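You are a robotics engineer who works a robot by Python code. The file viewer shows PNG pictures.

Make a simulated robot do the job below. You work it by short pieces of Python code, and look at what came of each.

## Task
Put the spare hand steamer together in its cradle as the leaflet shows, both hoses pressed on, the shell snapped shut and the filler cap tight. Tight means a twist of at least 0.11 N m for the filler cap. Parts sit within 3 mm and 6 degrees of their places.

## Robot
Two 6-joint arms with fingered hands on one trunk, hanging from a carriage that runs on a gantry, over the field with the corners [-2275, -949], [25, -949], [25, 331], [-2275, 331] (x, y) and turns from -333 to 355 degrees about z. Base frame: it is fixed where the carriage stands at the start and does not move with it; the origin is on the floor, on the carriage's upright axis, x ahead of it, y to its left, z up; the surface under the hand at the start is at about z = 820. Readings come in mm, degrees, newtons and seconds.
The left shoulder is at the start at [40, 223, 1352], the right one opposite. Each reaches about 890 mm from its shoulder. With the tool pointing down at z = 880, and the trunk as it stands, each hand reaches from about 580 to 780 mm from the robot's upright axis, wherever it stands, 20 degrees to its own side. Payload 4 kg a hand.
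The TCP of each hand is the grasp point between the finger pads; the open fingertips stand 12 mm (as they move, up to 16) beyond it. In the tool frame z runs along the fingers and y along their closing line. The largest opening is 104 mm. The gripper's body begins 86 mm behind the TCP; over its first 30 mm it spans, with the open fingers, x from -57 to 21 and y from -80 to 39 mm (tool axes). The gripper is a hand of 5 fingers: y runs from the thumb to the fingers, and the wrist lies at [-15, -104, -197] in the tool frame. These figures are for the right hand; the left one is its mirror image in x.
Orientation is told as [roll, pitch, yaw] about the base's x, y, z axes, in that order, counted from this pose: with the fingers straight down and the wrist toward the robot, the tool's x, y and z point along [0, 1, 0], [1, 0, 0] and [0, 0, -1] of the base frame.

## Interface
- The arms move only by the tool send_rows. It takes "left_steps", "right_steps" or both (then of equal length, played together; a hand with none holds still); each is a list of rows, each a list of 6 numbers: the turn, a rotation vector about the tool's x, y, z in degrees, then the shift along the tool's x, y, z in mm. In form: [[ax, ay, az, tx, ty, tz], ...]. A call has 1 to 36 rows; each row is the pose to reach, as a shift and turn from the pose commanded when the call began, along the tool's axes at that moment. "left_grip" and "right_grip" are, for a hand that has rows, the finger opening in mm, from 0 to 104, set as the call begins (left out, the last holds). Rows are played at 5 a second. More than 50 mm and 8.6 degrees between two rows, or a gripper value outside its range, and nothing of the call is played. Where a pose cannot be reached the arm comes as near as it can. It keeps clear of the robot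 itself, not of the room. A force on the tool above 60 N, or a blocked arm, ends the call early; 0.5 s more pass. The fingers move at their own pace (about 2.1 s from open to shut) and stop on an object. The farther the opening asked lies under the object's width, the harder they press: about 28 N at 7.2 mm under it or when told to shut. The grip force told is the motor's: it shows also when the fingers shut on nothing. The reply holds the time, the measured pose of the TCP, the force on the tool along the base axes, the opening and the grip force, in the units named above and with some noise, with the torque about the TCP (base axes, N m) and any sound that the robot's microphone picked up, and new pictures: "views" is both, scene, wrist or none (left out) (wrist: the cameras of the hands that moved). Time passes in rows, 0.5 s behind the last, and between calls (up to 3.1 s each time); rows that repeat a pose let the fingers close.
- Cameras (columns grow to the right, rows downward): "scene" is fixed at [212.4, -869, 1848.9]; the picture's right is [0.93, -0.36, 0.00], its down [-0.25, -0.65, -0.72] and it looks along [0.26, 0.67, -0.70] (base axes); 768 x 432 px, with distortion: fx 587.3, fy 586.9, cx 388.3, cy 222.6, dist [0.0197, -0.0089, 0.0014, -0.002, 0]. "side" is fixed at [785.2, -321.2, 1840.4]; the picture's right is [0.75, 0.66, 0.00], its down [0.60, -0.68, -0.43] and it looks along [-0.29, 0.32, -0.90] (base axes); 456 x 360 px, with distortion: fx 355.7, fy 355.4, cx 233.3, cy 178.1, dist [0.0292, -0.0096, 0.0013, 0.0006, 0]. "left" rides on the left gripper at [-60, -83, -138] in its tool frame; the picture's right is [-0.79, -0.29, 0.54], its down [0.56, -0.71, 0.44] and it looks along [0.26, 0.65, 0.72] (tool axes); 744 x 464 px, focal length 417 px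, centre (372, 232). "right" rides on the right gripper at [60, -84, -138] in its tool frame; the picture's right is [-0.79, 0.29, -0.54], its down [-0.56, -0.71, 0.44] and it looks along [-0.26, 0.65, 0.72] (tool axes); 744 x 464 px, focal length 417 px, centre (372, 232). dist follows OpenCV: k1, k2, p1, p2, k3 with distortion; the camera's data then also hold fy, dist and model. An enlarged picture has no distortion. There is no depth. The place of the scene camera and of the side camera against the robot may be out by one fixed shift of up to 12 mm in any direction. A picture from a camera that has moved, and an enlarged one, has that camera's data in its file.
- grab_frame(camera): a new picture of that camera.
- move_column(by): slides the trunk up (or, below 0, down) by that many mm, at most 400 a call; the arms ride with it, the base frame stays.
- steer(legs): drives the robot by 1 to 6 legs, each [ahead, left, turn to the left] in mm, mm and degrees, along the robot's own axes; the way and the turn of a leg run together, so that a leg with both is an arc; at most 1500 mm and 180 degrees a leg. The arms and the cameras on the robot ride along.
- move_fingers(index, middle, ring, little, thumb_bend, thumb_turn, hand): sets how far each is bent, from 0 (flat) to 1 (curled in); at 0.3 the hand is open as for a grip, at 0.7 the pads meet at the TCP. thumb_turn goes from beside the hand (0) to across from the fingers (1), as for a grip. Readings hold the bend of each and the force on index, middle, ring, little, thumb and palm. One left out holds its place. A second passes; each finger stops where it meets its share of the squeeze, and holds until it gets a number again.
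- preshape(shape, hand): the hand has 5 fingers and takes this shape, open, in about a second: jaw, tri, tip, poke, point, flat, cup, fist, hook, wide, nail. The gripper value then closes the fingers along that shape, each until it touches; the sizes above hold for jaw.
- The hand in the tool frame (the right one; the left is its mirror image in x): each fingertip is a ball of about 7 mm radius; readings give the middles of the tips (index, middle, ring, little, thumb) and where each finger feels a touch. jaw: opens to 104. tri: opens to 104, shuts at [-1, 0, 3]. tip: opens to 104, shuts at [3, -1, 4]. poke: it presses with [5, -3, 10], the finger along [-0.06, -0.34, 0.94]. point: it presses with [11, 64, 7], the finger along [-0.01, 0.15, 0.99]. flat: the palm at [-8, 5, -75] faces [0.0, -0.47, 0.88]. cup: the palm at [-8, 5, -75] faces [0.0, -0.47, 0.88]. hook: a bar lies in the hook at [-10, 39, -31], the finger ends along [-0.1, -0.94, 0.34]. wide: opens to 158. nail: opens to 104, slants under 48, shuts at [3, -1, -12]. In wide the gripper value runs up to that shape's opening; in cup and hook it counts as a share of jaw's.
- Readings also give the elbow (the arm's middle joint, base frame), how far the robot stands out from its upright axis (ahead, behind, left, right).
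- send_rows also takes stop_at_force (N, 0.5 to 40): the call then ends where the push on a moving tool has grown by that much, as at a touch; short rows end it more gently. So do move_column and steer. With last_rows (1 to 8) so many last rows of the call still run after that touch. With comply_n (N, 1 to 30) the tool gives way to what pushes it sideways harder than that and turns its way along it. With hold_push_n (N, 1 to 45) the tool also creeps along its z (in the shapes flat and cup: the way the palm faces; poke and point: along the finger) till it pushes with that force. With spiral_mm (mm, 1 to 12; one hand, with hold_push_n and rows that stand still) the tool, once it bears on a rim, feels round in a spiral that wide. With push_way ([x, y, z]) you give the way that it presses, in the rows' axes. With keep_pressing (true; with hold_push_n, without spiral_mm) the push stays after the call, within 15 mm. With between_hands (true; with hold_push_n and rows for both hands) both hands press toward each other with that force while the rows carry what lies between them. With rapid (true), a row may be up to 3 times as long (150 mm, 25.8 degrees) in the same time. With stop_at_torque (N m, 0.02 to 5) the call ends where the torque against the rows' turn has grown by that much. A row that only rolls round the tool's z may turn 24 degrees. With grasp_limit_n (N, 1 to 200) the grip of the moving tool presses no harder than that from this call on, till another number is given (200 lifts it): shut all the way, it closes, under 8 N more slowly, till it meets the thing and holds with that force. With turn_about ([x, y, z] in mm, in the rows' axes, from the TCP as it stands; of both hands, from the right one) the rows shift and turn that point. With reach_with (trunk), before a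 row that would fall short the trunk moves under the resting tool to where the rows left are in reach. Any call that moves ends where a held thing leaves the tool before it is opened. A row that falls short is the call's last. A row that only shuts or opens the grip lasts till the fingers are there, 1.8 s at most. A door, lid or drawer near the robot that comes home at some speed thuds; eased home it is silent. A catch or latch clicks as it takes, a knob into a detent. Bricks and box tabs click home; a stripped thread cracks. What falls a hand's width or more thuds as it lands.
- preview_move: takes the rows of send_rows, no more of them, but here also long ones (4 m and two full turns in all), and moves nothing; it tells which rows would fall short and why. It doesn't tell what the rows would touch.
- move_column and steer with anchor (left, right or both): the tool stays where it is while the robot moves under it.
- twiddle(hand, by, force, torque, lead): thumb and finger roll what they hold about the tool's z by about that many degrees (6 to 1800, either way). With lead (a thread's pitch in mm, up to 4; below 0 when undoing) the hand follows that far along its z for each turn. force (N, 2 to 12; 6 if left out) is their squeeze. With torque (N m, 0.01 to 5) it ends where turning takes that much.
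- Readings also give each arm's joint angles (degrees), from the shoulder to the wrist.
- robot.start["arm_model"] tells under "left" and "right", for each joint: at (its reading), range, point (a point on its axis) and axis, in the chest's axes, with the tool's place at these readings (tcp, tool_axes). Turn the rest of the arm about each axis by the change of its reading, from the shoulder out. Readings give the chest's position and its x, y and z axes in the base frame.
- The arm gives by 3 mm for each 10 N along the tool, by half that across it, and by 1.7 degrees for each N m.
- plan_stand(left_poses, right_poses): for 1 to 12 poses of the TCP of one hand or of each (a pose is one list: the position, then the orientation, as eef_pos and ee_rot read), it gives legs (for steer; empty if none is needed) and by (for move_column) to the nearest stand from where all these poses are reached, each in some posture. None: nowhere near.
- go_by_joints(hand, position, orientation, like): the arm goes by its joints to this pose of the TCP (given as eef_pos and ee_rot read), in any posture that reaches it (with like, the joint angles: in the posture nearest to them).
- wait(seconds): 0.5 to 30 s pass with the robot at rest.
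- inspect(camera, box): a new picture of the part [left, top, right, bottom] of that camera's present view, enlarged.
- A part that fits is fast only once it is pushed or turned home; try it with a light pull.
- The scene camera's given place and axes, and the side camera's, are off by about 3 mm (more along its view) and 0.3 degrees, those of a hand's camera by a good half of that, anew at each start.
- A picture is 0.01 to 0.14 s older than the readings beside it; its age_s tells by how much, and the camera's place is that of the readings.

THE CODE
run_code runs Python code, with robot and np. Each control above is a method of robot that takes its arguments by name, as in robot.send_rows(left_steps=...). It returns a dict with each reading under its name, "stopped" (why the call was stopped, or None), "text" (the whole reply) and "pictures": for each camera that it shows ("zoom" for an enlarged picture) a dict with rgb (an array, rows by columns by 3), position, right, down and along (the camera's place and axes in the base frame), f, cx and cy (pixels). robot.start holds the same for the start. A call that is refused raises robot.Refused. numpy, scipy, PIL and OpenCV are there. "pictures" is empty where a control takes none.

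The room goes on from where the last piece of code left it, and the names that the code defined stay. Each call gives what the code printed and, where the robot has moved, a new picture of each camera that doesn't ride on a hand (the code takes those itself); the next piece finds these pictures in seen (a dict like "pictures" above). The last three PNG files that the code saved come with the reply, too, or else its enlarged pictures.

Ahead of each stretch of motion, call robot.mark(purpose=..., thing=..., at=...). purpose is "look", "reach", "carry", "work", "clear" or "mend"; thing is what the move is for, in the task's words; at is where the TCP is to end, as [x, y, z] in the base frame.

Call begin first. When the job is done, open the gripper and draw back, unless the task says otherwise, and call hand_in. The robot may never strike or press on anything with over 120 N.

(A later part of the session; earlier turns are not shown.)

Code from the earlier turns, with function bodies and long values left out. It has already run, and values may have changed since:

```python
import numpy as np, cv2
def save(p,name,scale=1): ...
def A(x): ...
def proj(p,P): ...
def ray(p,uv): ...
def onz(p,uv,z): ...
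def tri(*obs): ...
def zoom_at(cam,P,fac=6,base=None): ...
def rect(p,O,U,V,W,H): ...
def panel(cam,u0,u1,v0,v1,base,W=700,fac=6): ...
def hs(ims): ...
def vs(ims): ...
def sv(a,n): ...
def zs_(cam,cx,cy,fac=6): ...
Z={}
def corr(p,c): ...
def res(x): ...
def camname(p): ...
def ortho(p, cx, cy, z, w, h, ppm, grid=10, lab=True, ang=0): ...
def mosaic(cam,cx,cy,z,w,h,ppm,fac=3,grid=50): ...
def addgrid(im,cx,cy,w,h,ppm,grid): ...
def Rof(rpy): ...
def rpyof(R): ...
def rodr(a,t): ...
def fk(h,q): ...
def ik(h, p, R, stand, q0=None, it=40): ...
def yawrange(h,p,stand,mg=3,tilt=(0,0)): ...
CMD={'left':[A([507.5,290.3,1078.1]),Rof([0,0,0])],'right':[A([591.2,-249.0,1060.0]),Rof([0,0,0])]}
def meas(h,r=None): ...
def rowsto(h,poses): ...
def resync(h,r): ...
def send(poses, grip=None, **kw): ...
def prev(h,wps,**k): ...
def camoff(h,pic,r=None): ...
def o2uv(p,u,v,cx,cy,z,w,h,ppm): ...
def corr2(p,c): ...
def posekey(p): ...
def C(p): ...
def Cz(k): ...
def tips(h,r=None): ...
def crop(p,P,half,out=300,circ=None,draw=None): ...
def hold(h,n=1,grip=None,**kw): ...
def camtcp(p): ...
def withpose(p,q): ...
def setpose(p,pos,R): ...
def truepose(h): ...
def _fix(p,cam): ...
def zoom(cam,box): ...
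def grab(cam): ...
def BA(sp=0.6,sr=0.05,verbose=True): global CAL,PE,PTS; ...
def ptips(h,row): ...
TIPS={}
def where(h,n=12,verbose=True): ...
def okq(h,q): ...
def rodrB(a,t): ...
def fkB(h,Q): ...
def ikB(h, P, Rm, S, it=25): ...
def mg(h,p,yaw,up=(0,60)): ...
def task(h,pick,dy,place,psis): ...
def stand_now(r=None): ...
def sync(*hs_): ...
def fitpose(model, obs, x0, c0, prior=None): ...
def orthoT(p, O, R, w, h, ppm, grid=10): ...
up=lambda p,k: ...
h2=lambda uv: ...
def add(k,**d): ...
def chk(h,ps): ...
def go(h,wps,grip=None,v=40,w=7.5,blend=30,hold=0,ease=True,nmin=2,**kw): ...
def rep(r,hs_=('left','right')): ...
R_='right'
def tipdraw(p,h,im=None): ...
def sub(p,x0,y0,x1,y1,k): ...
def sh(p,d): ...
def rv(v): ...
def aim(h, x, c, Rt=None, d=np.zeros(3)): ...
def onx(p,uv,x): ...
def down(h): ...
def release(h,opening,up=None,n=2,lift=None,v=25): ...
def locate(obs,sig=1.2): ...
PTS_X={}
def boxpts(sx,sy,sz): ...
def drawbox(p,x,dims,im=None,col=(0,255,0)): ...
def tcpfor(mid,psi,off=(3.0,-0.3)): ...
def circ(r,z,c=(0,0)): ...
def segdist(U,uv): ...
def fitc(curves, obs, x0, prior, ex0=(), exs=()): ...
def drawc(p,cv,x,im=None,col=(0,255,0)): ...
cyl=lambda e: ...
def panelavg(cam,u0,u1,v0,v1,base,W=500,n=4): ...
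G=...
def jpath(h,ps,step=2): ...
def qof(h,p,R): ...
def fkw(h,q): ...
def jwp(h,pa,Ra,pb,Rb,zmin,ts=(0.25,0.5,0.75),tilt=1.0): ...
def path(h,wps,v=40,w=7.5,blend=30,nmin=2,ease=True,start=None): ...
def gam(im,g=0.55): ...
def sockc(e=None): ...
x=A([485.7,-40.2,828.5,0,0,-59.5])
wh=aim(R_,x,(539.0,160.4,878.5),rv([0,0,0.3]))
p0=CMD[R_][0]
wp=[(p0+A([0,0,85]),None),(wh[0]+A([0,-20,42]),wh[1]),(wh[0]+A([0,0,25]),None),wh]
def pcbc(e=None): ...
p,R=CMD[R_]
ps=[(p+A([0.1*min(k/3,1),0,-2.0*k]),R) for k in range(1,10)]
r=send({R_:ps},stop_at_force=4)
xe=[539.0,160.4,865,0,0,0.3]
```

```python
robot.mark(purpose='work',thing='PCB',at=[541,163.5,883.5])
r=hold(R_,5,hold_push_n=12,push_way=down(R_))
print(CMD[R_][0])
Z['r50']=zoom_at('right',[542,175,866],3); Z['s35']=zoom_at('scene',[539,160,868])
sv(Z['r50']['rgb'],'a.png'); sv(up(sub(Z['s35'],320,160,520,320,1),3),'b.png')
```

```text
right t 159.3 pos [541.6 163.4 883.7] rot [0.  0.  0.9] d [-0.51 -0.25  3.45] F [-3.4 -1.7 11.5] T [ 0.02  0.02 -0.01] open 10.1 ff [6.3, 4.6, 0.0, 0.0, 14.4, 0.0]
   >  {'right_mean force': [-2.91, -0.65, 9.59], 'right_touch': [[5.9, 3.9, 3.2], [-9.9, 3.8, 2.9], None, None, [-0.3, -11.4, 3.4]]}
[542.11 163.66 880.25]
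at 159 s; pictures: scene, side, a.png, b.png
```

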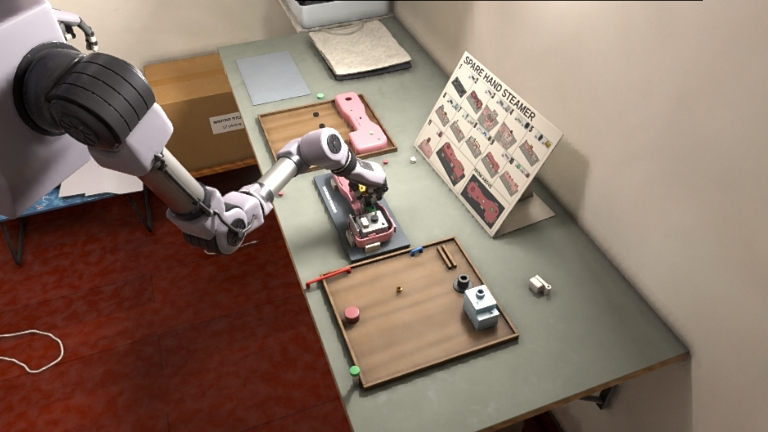

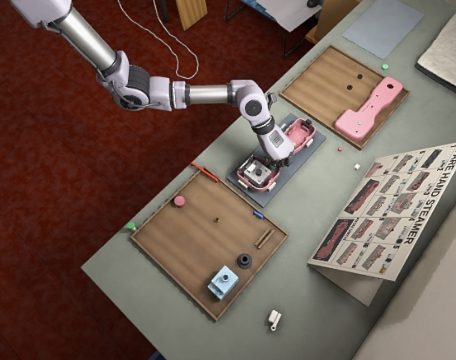

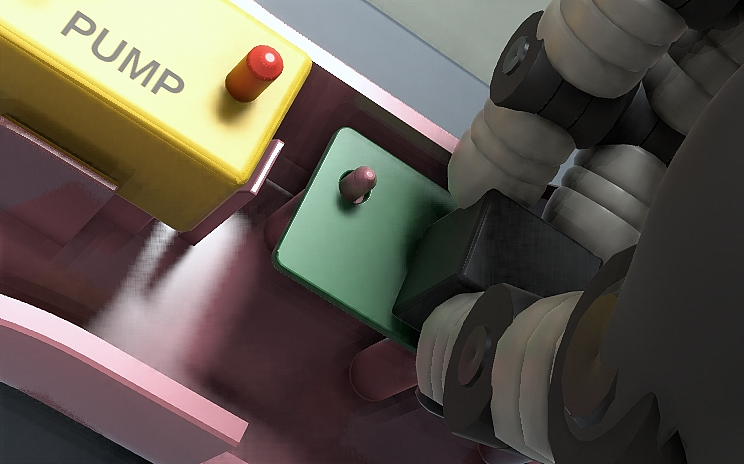

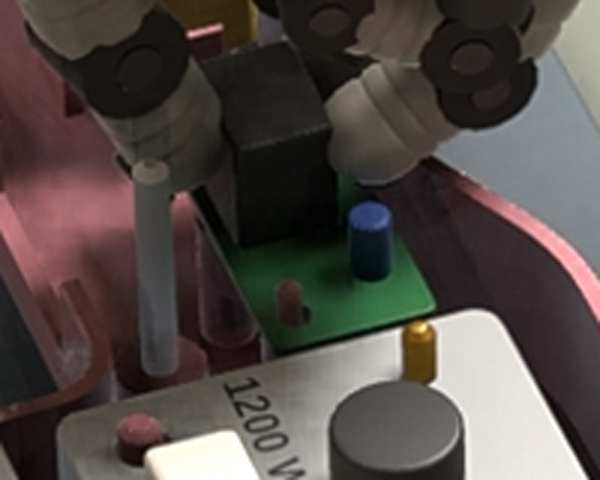

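```python
Z['tk_s']=zoom_at('scene',[661,-215,860]); Z['tk_d']=zoom_at('side',[661,-215,860])
sv(Z['tk_s']['rgb'],'a.png'); sv(up(Z['tk_d'],2),'b.png')
Z['r51']=zoom_at('right',[531,285,855],2.2)
sv(Z['r51']['rgb'],'c.png')
```

```text
at 159 s; pictures: a.png, b.png, c.png
```

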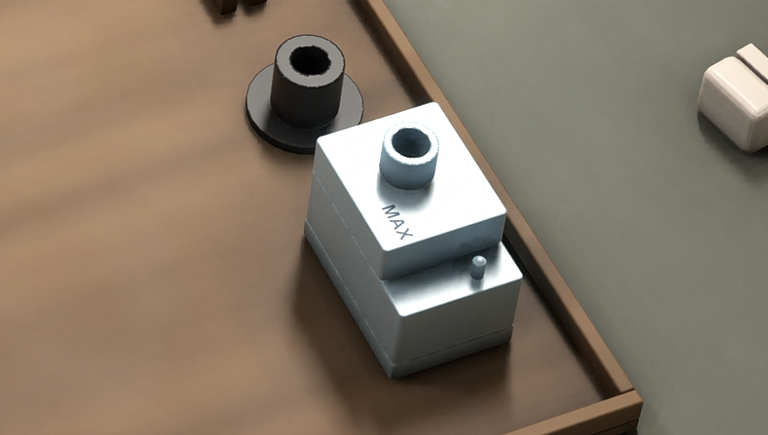

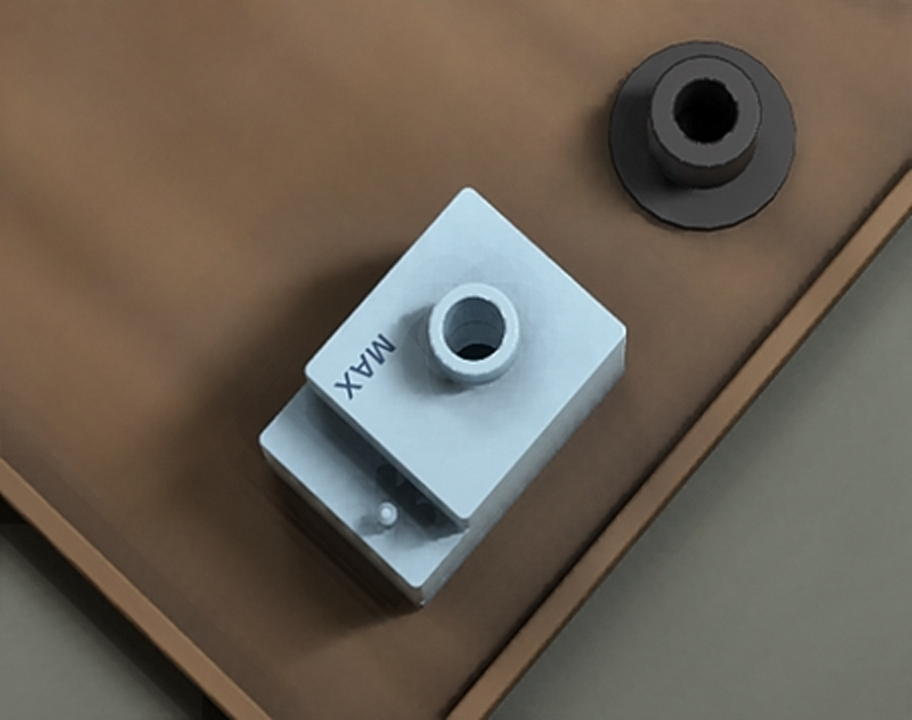

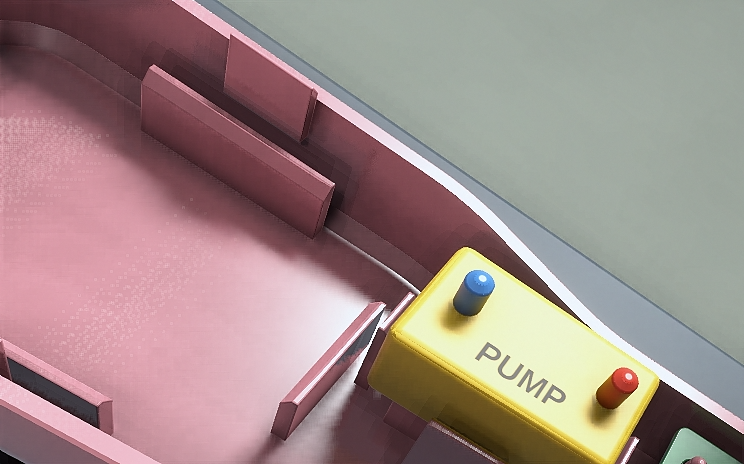

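```python
s,d=Cz('tk_s'),Cz('tk_d')
h2=lambda u,v:((u-0.5)/2,(v-0.5)/2)
TK={}
for n,a,b in [('mp',(315.5,139),(467,184)),('pp',(437,100.5),(630,331)),('pm',(507,212),(467,524)),('mm',(383.5,252),(302,372)),('sm',(400.5,318),(256,440)),('sp',(524,277),(416,593)),('neck',(410,142),(474,328)),('nip',(479,260),(388,513))]:
    TK[n],e=tri((s,a),(d,h2(*b))); print(n,TK[n],e)
for uv in [(392,379),(514,338),(303.5,234)]: print(onz(s,uv,824.5))
p=Cz('r51')
dh=locate([(p,'p1b',(315,238)),(p,'p1a',(141,131))])
for n,uv in [('farrib top inner +y',(141,84)),('far top in -y',(325,205)),('far top out +y',(153,66)),('far top out -y',(334,185))]:
    print(n,onx(sh(p,dh),uv,556.7))
for uv in [(315,238),(141,131),(286,440),(272,431),(113,432)]: print(onz(sh(p,dh),uv,839.2))
print([k for k in Z])
```

```text
mp [ 637.08 -184.36  878.47] [0.1, 0.1]
pp [ 685.14 -184.35  878.92] [0.1, 0.1]
pm [ 685.21 -237.61  878.07] [0.4, 0.4]
mm [ 637.12 -238.01  878.52] [0.3, 0.3]
sm [ 637.09 -254.15  861.5 ] [0.1, 0.1]
sp [ 684.99 -254.32  861.95] [0.3, 0.3]
neck [ 660.86 -207.99  893.16] [0.2, 0.2]
nip [ 670.21 -246.81  869.46] [0.1, 0.1]
[ 638.27 -253.4   824.5 ]
[ 686.62 -253.12  824.5 ]
[ 637.28 -184.75  824.5 ]
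hand off [-3.13  8.18  5.64] res [0.6, 0.9, -0.7, -1.0]
Traceback (most recent call last):
  File "code131", line 8, in <module>
    dh=locate([(p,'p1b',(315,238)),(p,'p1a',(141,131))])
  File "code68", line 11, in locate
    assert np.linalg.norm(s.x)<4,'landmark is not where it was'
           ^^^^^^^^^^^^^^^^^^^^^
AssertionError: landmark is not where it was
at 159 s; pictures: none, as the robot has not moved
```

```python
print([k for k in Z])
Z['pk_d']=zoom_at('side',[531,285,855]); Z['pk_s']=zoom_at('scene',[531,285,855])
sv(up(Z['pk_d'],2),'a.png')
ims=[]
for k in Z:
    try:
        p=Cz(k); uv=proj(p,[531,285,855])[0]; H,W=p['rgb'].shape[:2]
        if camname(Z[k]) in('right','left') and 60<uv[0]<W-60 and 60<uv[1]<H-60: print(k,np.round(uv),np.round(p['position']),round(p['f']))
    except Exception as e: pass
```

```text
['s1', 's2', 's3', 's4', 's5', 's6', 's7', 's8', 'd1', 'd2', 'd3', 'd4', 'd5', 'd6', 'd7', 'd8', 'd9', 'd10', 'd11', 'd12', 'l1', 'l2', 'l3', 'r1', 'r2', 'r3', 'l4', 'l5', 'd13', 'L1', 'l6', 'l7', 'l8', 'L0', 'R0', 's9', 'd14', 'l9', 'r4', 'r5', 's10', 'l10', 'l11', 'l12', 's11', 'd15', 'l13', 'd16', 'd17', 's12', 'l14', 'l15', 'd18', 'd19', 'l16', 'l17', 'l18', 'l19', 's13', 'd20', 's14', 'r6', 'r7', 'r8', 'r9', 'r10', 'd21', 'd22', 'd23', 'd24', 'd25', 'r11', 'r12', 'r13', 'r14', 'r15', 'r16', 's15', 's16', 's17', 'd26', 'd27', 's18', 'r17', 'r18', 'r19', 'r20', 'd28', 's19', 'r21', 'r22', 's20', 'd29', 'r23', 'r24', 's21', 'd30', 'r25', 'r26', 's22', 'r27', 's23', 'd31', 's24', 'r28', 'd32', 'r29', 'r30', 's25', 'd33', 'r31', 's26', 'd34', 'r32', 'r33', 's27', 'd35', 'r34', 'r35', 'r36', 'r37', 's28', 'r38', 'r11b', 's7b', 's29', 'd36', 'r39', 'r40', 'r41', 's30', 'r42', 's31', 'd37', 'r43', 'r44', 'r45', 's32', 'd38', 'r46', 'r47', 'r48',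 's33', 'd39', 'r49', 's34', 'd40', 'r50', 's35', 'tk_s', 'tk_d', 'r51']
l1 [371. 213.] [ 423.  230. 1218.] 1250
L0 [520. 368.] [ 423.  230. 1218.] 417
l15 [540. 208.] [ 315.  320. 1200.] 417
l16 [351. 206.] [ 315.  320. 1200.] 1670
r12 [222. 313.] [ 391.  188. 1267.] 417
r49 [ 61. 189.] [ 455.  224. 1020.] 417
r51 [130. 229.] [ 456.  224. 1020.] 918
at 159 s; pictures: a.png
```

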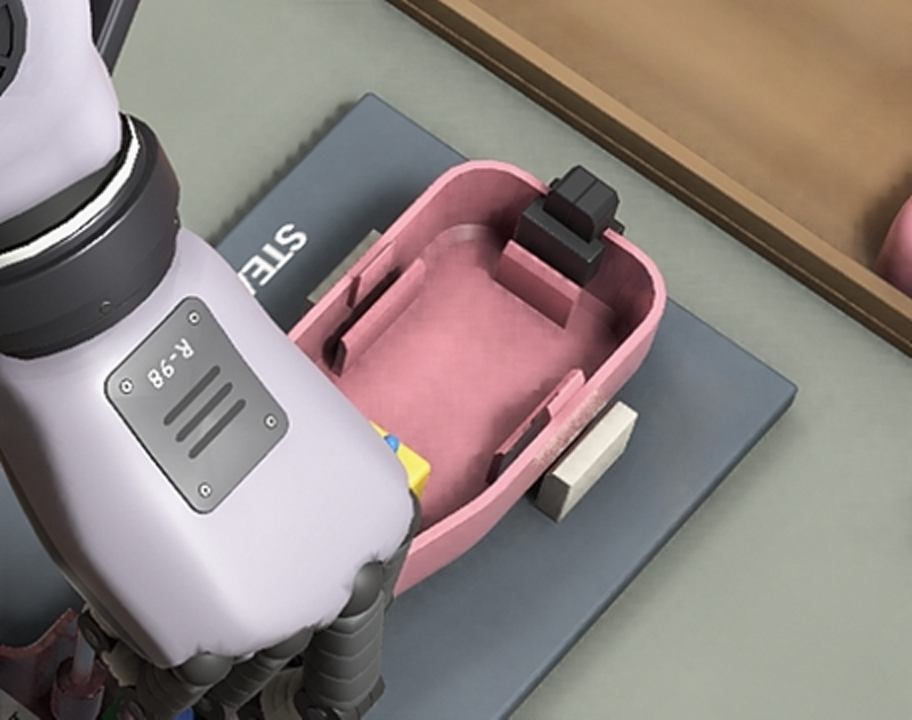

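```python
p=Cz('r51'); d=Cz('pk_d')
print(tri((p,(482,279)),(d,h2(393,441))))
print('pin',proj(p,PTS['c_pin1']))
for n,a,b in [('far top +y',(153,66),(578,370)),('far top -y',(334,185),(496,451)),('near top -y',(112,400),(342,338)),('tab +y',(232,33),(605,392)),('tab -y',(318,90),(535,462))]:
    print(n,tri((p,a),(d,h2(*b))))
for z in(857,):
    for n,uv in [('far top +y',(153,66)),('far top -y',(334,185)),('near top -y',(112,400)),('front top -x',(279,403)),('front top -x o',(293,404)),('front top +x',(371,301)),('front top +x o',(385,303))]: print(n,onz(p,uv,z))
    for n,uv in [('far+y',(578,370)),('far-y',(496,451)),('near+y',(420,257)),('near-y',(342,338)),('tail-x',(510,240)),('tail+x',(581,289))]: print('  side',n,onz(d,h2(*uv),z))
for n,uv in [('far bot -y',(315,238)),('far bot +y',(141,131)),('front -x out',(286,440)),('front -x in',(272,431)),('near',(113,432))]: print(n,onz(p,uv,841))
for n,uv in [('tail-x',(497,276)),('tail+x',(565,326)),('near+y',(420,290)),('near-y',(343,373))]: print('  side bot',n,onz(d,h2(*uv),841))
sv(hs([ortho(d,531,285,857,110,100,5),ortho(p,531,285,857,110,100,5)]),'a.png')
```

```text
(array([540.87, 234.59, 887.01]), [0.4, 0.4])
pin [[699.43 462.13]]
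far top +y (array([557.39, 302.42, 858.51]), [0.2, 0.2])
far top -y (array([556.59, 266.81, 860.12]), [0.4, 0.4])
near top -y (array([504.43, 266.13, 861.2 ]), [0.4, 0.4])
tab +y (array([568.4 , 296.86, 865.29]), [0.3, 0.3])
tab -y (array([567.5 , 275.15, 862.83]), [5.5, 5.5])
far top +y [558.42 303.34 857.  ]
far top -y [558.8  268.03 857.  ]
near top -y [505.48 266.88 857.  ]
front top -x [518.06 248.95 857.  ]
front top -x o [519.11 247.22 857.  ]
front top +x [542.67 249.14 857.  ]
front top +x o [543.86 247.11 857.  ]
  side far+y [557.04 303.19 857.  ]
  side far-y [555.78 268.24 857.  ]
  side near+y [503.32 303.74 857.  ]
  side near-y [503.37 269.04 857.  ]
  side tail-x [518.35 324.48 857.  ]
  side tail+x [542.28 324.56 857.  ]
far bot -y [556.21 267.47 841.  ]
far bot +y [555.11 302.66 841.  ]
front -x out [519.12 246.3  841.  ]
front -x in [519.24 249.09 841.  ]
near [506.1  267.39 841.  ]
  side bot tail-x [518.46 323.07 841.  ]
  side bot tail+x [542.23 322.42 841.  ]
  side bot near+y [505.33 305.28 841.  ]
  side bot near-y [505.92 269.9  841.  ]
at 159 s; pictures: a.png
```

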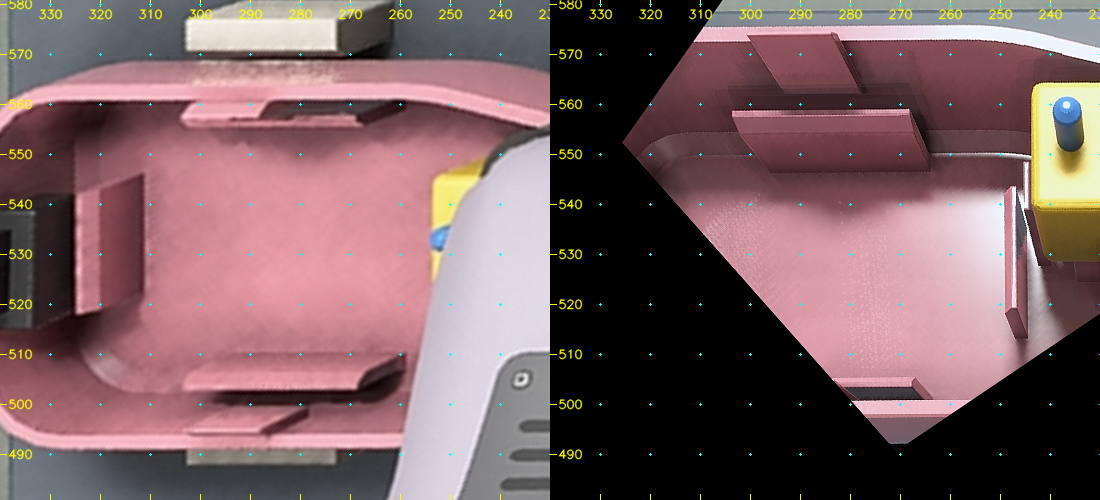

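```python
robot.mark(purpose='clear',thing='PCB',at=[541,163.5,915])
CMD[R_][0]=A([541.2,163.5,CMD[R_][0][2]]) if False else CMD[R_][0]
r=release(R_,21,lift=[-0.5,0,34])
Z['r52']=grab('right')
sync(R_)
robot.mark(purpose='reach',thing='tank',at=[662,-213,872])
r=go(R_,[((545,150,945),None),((655,-190,945),(0,0,0)),((662,-213,912),(0,0,0))],grip=68,blend=40)
Z['r53']=grab('right'); Z['s36']=zoom_at('scene',[661,-215,890]); Z['d41']=zoom_at('side',[539,160,868])
sv(Z['r53']['rgb'],'a.png'); sv(Z['s36']['rgb'],'b.png'); sv(up(Z['d41'],2),'c.png')
```

```text
right t 161.0 pos [539.1 161.9 916.8] rot [-0.1  0.3  0.9] d [-2.51 -1.75 -2.28] F [ 0.9 -0.4  0.4] T [0.   0.03 0.  ] open 21.2 ff [0.1, 0.0, 0.0, 0.0, 0.0, 0.1]
where right [540.09 162.63 917.24] [-0.05 -0.01  1.16] was [541.61 163.66 919.08] read [539.1 161.9 916.8] rms 0.26 tips [[6.9, 18.0, 4.2], [-10.0, 17.0, 4.0], [-0.1, -19.2, 3.1]]
right t 164.1 pos [ 661.7 -214.2  912.7] rot [-0.1  0.2  0.1] d [-0.3 -1.2  0.7] F [ 0.9 -0.8  0.3] T [0.   0.01 0.  ] open 68.3 ff [0.1, 0.0, 0.1, 0.1, 0.1, 0.0]
at 164 s; pictures: scene, side, a.png, b.png, c.png
```

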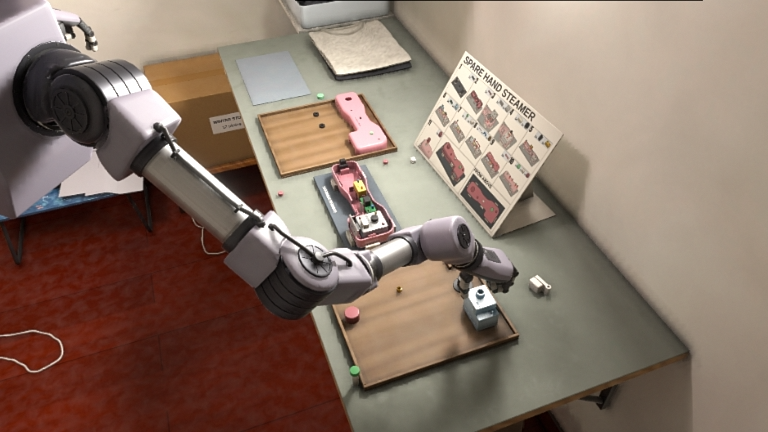

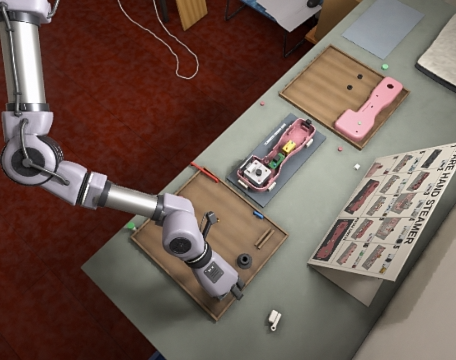

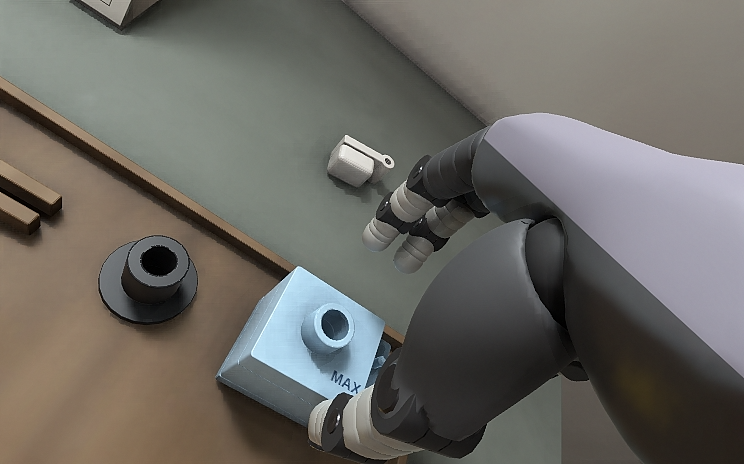

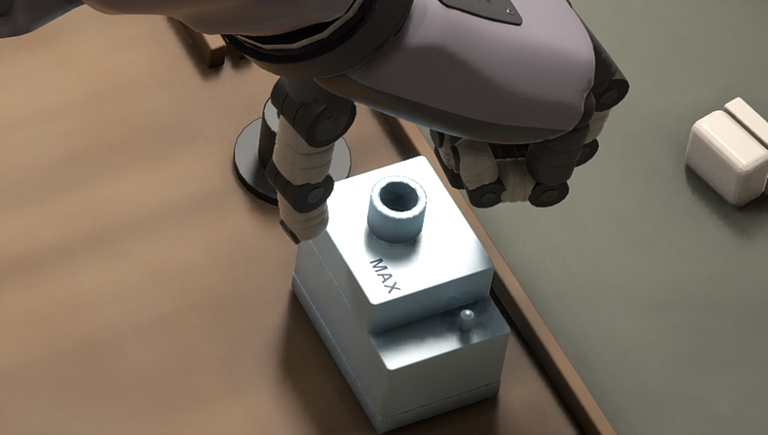

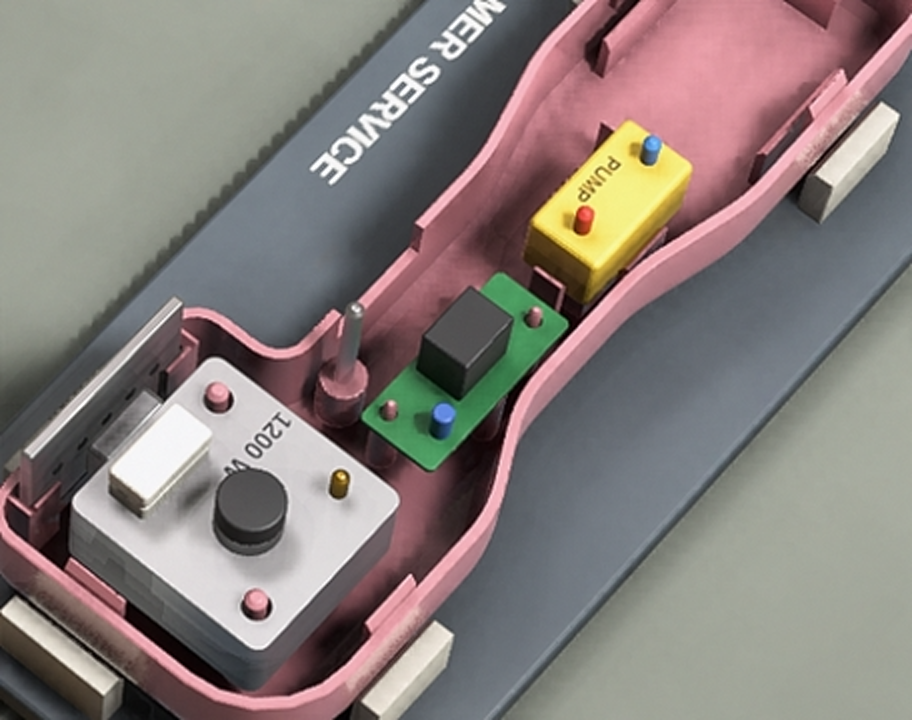

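```python
p=Cz('r53')
dh=locate([(p,TK['neck'],(334,324)),(p,TK['pp'],(298,265)),(p,TK['mp'],(250,355)),(p,'stand',(158,260)),(p,'trig',(388,162))])
print(Z['r53']['tcp'][0], CMD[R_][0])
Z['trg_r']=zoom_at('right',[825,-195,835],5)
Z['s37']=zoom_at('scene',[531,240,865]); Z['d42']=zoom_at('side',[531,270,860])
sv(Z['trg_r']['rgb'],'a.png'); sv(Z['s37']['rgb'],'b.png')
```

```text
hand off [ 0.48 -1.51 -0.77] res [0.6, 0.2, 0.2, -0.3, -0.1, 0.1, 0.3, 0.4, -1.0, -0.5]
[ 662. -213.  912.] [ 662. -213.  912.]
at 164 s; pictures: a.png, b.png
```

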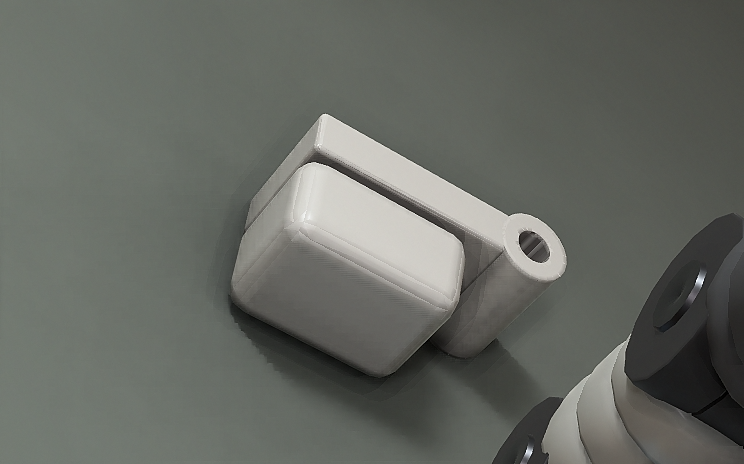

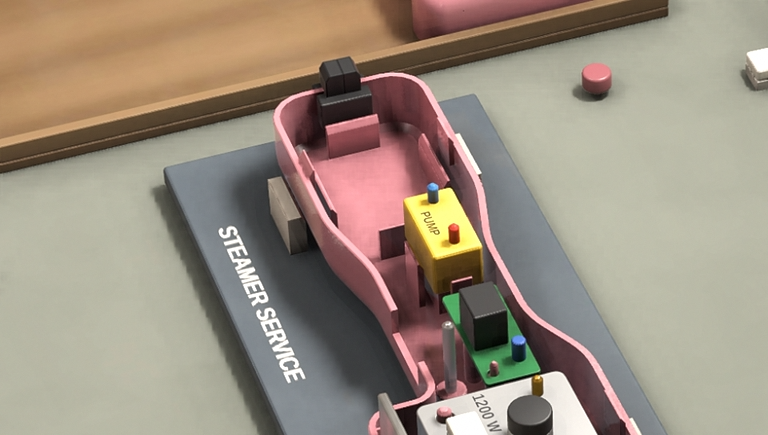

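```python
r=go(R_,[((661.7,-213,872),None)],v=18,stop_at_force=8)
r=hold(R_,1,grip=38,grasp_limit_n=20)
Z['r54']=grab('right'); Z['s38']=zoom_at('scene',[661,-215,870])
sv(Z['r54']['rgb'],'a.png'); sv(Z['s38']['rgb'],'b.png')
sv(hs([up(sub(Cz('s37'),260,50,500,280,1),3),up(sub(Cz('d42'),130,60,380,290,1),3)]),'c.png')
```

```text
right t 166.2 pos [ 661.5 -212.6  871.8] rot [-0.2  0.2  0. ] d [-0.2  0.4 -0.2] F [-0.2  0.2 -0.5] T [-0.01  0.02  0.  ] open 68.3 ff [0.0, 0.1, 0.0, 0.0, 0.0, 0.1]
right t 167.7 pos [ 661.4 -212.6  871.7] rot [-0.2  0.1  0. ] d [-0.3  0.4 -0.3] F [0.5 0.3 0.3] T [ 0.   -0.03  0.01] open 39.7 ff [8.7, 10.1, 0.1, 0.0, 18.6, 0.0]
   >  {'right_mean force': [-0.22, -0.14, 0.01], 'right_touch': [[7.7, 22.6, 4.0], [-10.0, 23.3, 3.8], None, None, [-0.7, -25.0, 3.4]]}
at 168 s; pictures: scene, side, a.png, b.png, c.png
```

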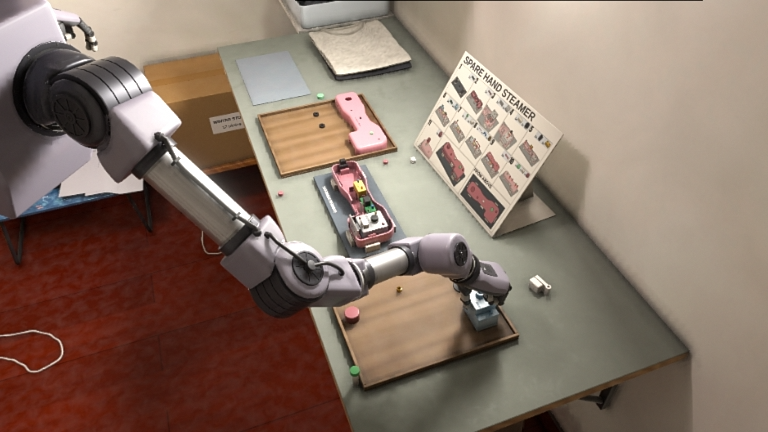

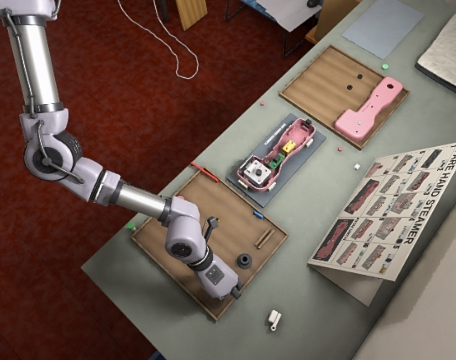

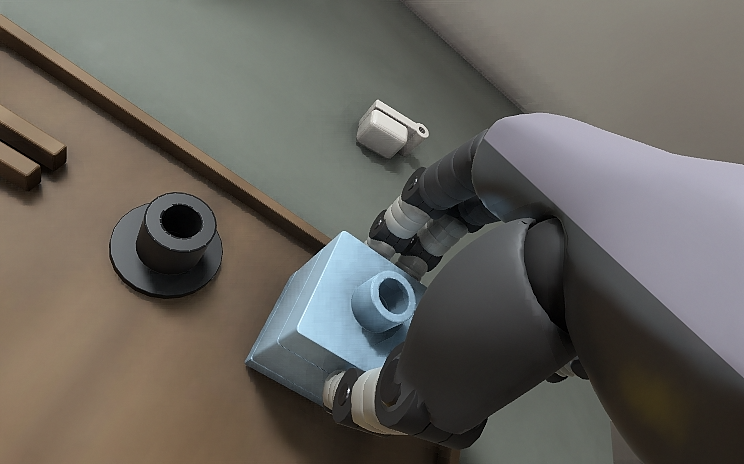

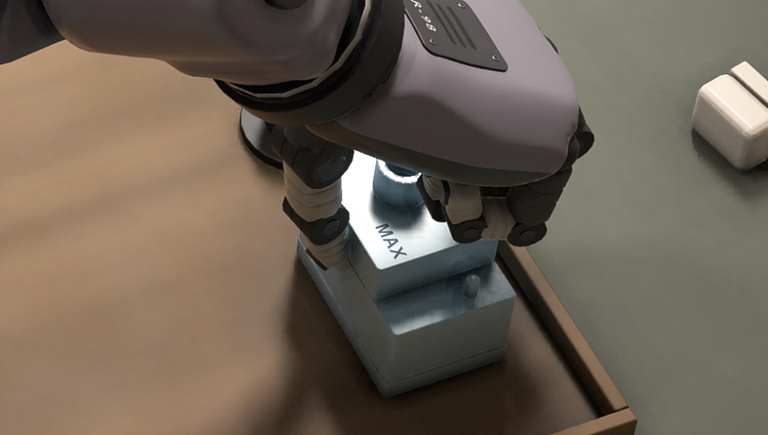

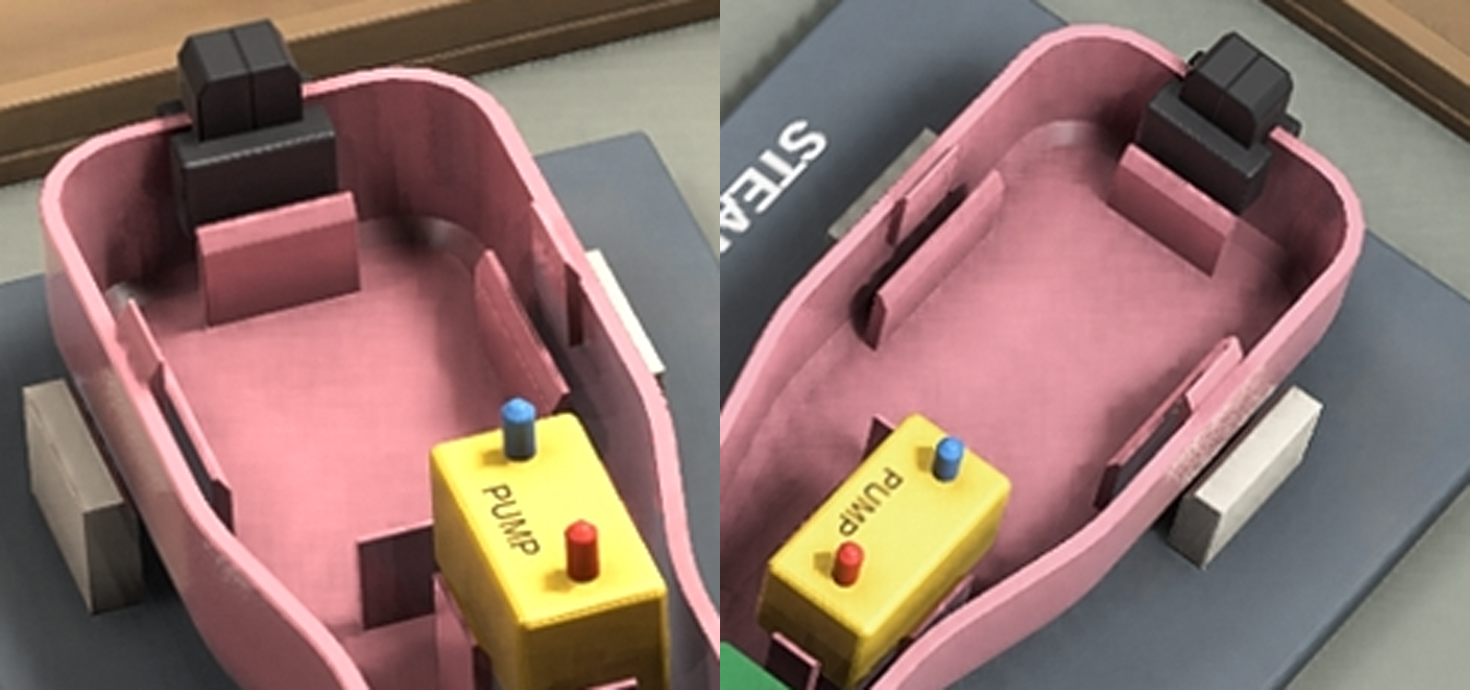

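```python
s=sub(Cz('s37'),260,50,500,280,1); d=sub(Cz('d42'),130,60,380,290,1)
f3=lambda u,v,o=0:((u-o-1)/3,(v-1)/3)
PK={}
for n,a,b in [('tail_t_m',(197,228),(1130,144)),('tail_t_p',(351,192),(1240,216)),('tail_b_m',(209,326),(1109,202)),('tail_b_p',(360,290),(1213,274)),('far_t_p',(490,251),(1234,337)),('far_t_m',(569,392),(1109,465)),('near_t_p',(128,300),(996,171)),('near_t_m',(217,482),(875,294)),('near_b_m',(236,536),(876,349)),('front_t_m',(357,542),(875,415)),('blue',(519,405),(950,445)),('red',(582,527),(849,550))]:
    PK[n],e=tri((s,f3(*a)),(d,f3(*b,720))); print(n,PK[n],e)
c0=A([661.1,-219.3,824.5])
tm={k:v-c0 for k,v in TK.items()}
tm['bmp']=A([-24,35,0]); tm['bmm']=A([-24,-35,0]); tm['bpm']=A([24,-35,0]); tm['bpp']=A([24,35,0])
p=Cz('r54'); s=Cz('s38')
dh=locate([(p,'stand',(181,220)),(p,'trig',(423,130))])
x=fitpose(tm,[(sh(p,dh),'neck',(394,295)),(sh(p,dh),'pp',(344,229)),(sh(p,dh),'mp',(296,331)),(sh(p,dh),'bmp',(244,363)),(s,'mm',(378,270)),(s,'sm',(395,336)),(s,'sp',(517,294)),(s,'nip',(472,278)),(s,'bmm',(385,397))],[*c0,0,0,0],np.zeros(3),[3,3,1,1,1,5])
```

```text
tail_t_m [518.98 322.43 859.99] [0.0, 0.0]
tail_t_p [543.12 323.5  859.21] [0.2, 0.2]
tail_b_m [519.12 320.98 842.44] [0.2, 0.2]
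tail_b_p [542.8  321.07 842.38] [0.3, 0.3]
far_t_p [557.74 301.55 860.17] [0.1, 0.1]
far_t_m [557.46 264.19 862.17] [0.1, 0.1]
near_t_p [503.95 300.69 865.16] [2.5, 2.5]
near_t_m [504.17 266.04 859.97] [0.2, 0.2]
near_b_m [507.16 265.12 848.37] [1.2, 1.2]
front_t_m [519.3  246.71 859.15] [0.0, 0.0]
blue [540.62 233.46 888.65] [0.0, 0.0]
red [540.42 205.5  888.41] [0.0, 0.0]
hand off [ 0.89  0.14 -3.08] res [0.3, 0.3, -0.5, -0.3]
fit [ 661.16 -219.01  824.63   -0.01   -0.53    0.27] res [0.4, 0.1, 0.2, -0.7, -0.3, -0.1, -0.4, 0.3, -0.2, 0.1, -0.2, -0.1, 0.5, -0.0, 0.2, -0.3, -0.1, 0.9, 0.0, 0.0, 0.0, -0.0, -0.2, 0.0]
at 168 s; pictures: none, as the robot has not moved
```

```python
robot.mark(purpose='carry',thing='tank',at=[531.5,290.8,889.4])
r=go(R_,[((661.7,-213,935),None),((575,60,968),None),((531.5,290.8,968),(0,0,-0.2)),((531.5,290.8,916),None)],v=40,blend=[30,80,22])
Z['r55']=grab('right'); Z['s39']=zoom_at('scene',[531,270,880]); Z['d43']=zoom_at('side',[531,285,875])
def tankc(e=None):
    return dict(b=A([[24,35,0],[-24,35,0],[-24,-35,0],[24,-35,0],[24,35,0]]),t=A([[24,35,54],[-24,35,54],[-24,-18.5,54],[24,-18.5,54],[24,35,54]]),s=A([[-24,-18.5,37.2],[-24,-35,37.2],[24,-35,37.2],[24,-18.5,37.2]]),n=circ(10.5,68.6,(0,11.3)),p=tm['nip'])
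xe=[531,284.8,868.6,0,0,0]
sv(drawc(Cz('r55'),tankc(),xe),'a.png'); sv(drawc(Cz('s39'),tankc(),xe),'b.png'); sv(drawc(sub(Cz('d43'),0,0,456,360,2),tankc(),xe),'c.png')
```

```text
right t 171.8 pos [530.4 292.1 913.7] rot [-0.1  0.1  0. ] d [-1.1  1.3 -2.3] F [ 0.1 -0.1 -0.3] T [0.02 0.   0.02] open 40.1 ff [4.2, 5.0, 0.1, 0.1, 9.4, 0.0]
   >  {'right_touch': [[8.0, 21.8, 3.5], [-10.5, 22.0, 4.2], None, None, [0.1, -26.0, 3.2]]}
at 172 s; pictures: scene, side, a.png, b.png, c.png
```

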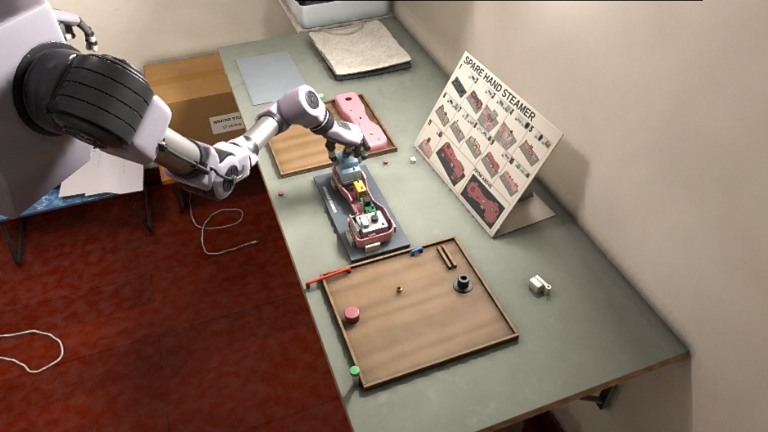

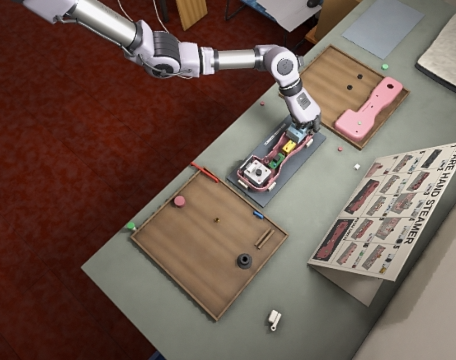

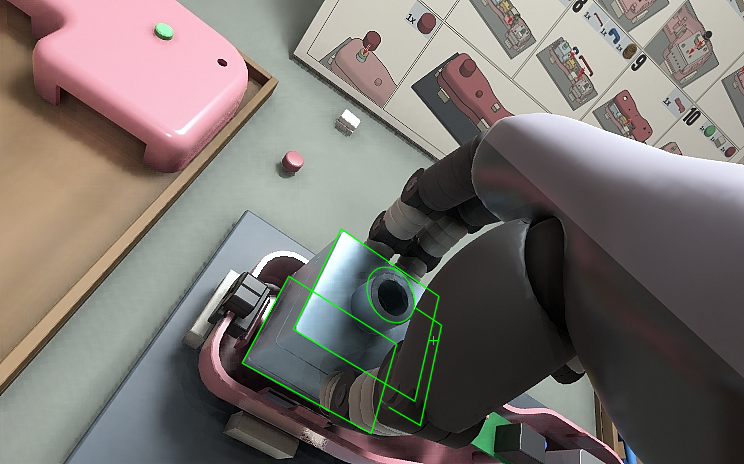

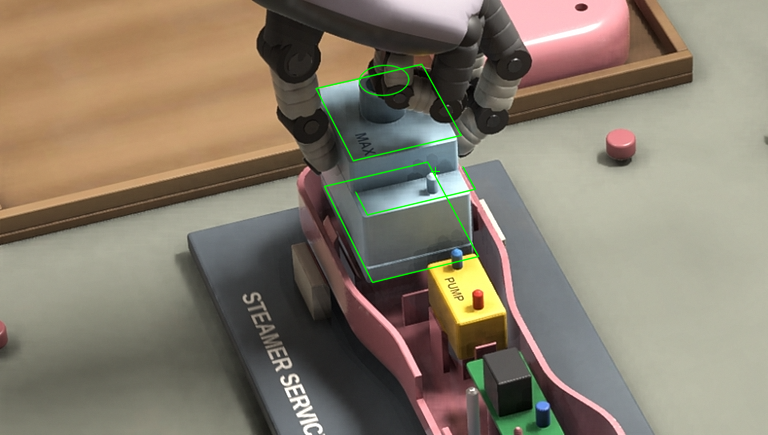

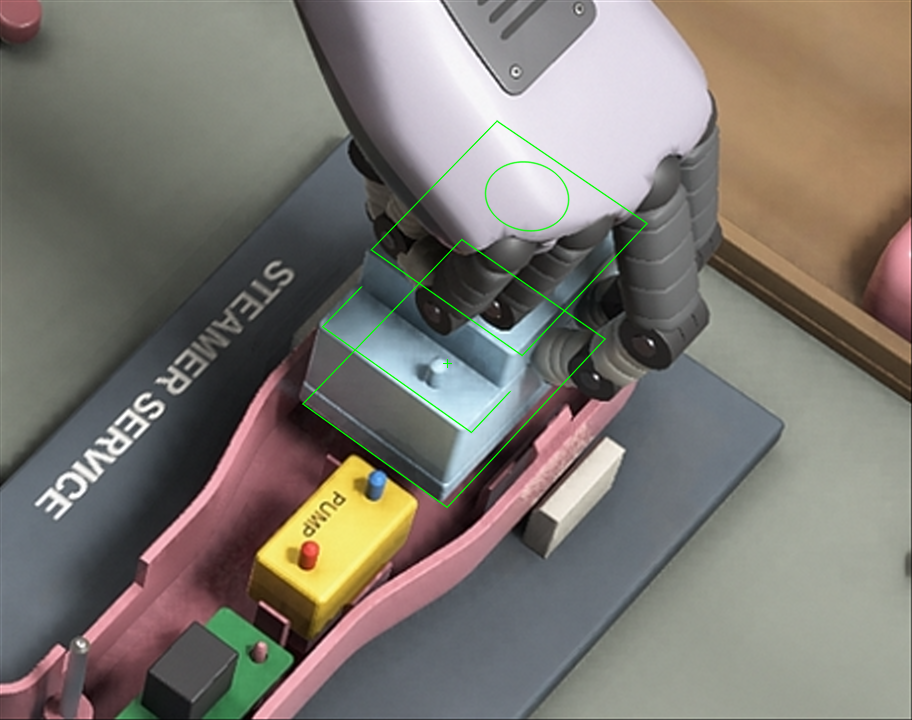

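```python
s=Cz('s39'); d=sub(Cz('d43'),0,0,456,360,2)
x=fitpose(tm,[(s,'nip',(432,177)),(s,'sp',(469,193)),(s,'sm',(361,219)),(s,'bmm',(370,283)),(d,'sm',(317,326)),(d,'sp',(466,429)),(d,'nip',(438,368)),(d,'bpm',(444,501)),(d,'bmm',(300,399))],[531,284.8,867,0,0,0],np.zeros(3),[3,3,3,1,1,2])
print(tri((s,(456,252)),(d,(377,478))))
sv(hs([up(sub(s,330,130,490,300,1),5),up(sub(Cz('d43'),140,120,290,270,1),5)]),'a.png')
```

```text
fit [529.58 286.51 868.04   2.33  -0.42  -0.31] res [-0.3, -0.3, 0.7, -0.2, 0.7, 0.1, -1.1, 0.4, -0.2, 0.0, -0.6, 0.4, 0.5, -1.2, 0.1, 0.5, 0.3, 0.2, -0.1, 0.2, 0.1, 0.7, -0.1, -0.0]
(array([540.6 , 233.83, 887.5 ]), [0.2, 0.2])
at 172 s; pictures: a.png
```

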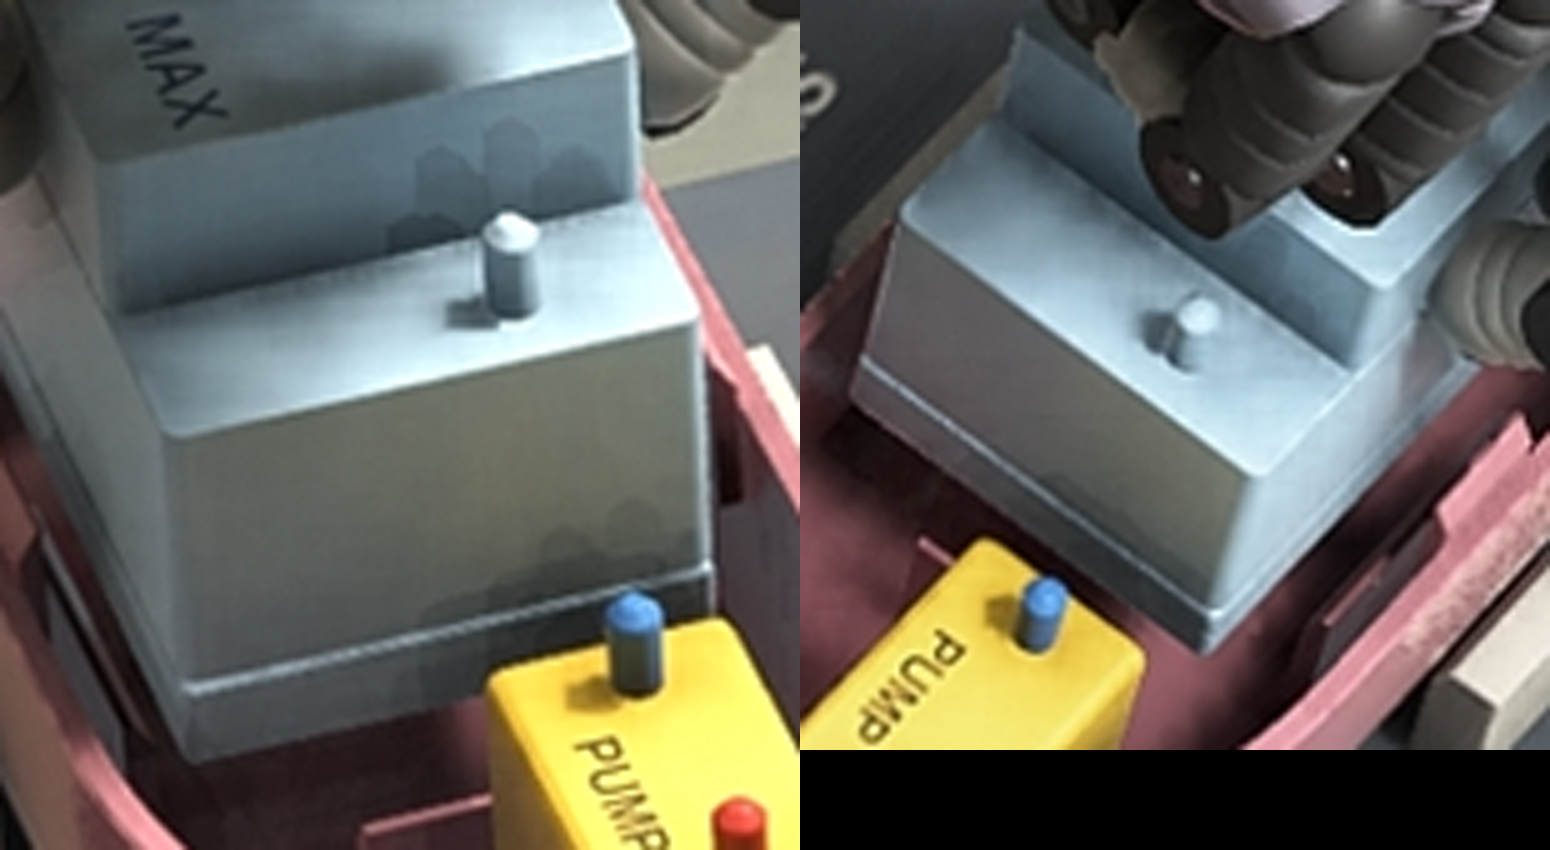

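```python
p,R=CMD[R_]
ps=[(p+A([1.1*min(k/2,1),-1.1*min(k/2,1),-2.5*k]),R) for k in range(1,13)]
chk(R_,ps)
r=send({R_:ps},stop_at_force=5)
print(CMD[R_][0])
Z['s40']=zoom_at('scene',[531,270,880]); Z['d44']=zoom_at('side',[531,285,875])
xe=[531,284.8,842,0,0,0]
sv(drawc(Cz('s40'),tankc(),xe),'b.png'); sv(drawc(sub(Cz('d44'),0,0,456,360,2),tankc(),xe),'c.png')
```

```text
right t 175.0 pos [532.5 291.4 888.4] rot [-0.1  0.1  0. ] d [ 0.03  0.07 -0.03] F [ 0.2  0.5 -0.1] T [0.04 0.   0.  ] open 41.4 ff [4.5, 5.9, 0.1, 0.1, 10.7, 0.1]
   > stopped in row 12 (right hand): the force on the tool changed by as much as was asked; the commanded pose now lies on the row's line, as far along as the tool got {'right_touch': [[7.8, 21.5, 3.5], [-10.1, 22.0, 4.1], None, None, [0.2, -25.9, 2.7]]}
[532.47 291.33 888.43]
at 175 s; pictures: scene, side, b.png, c.png
```

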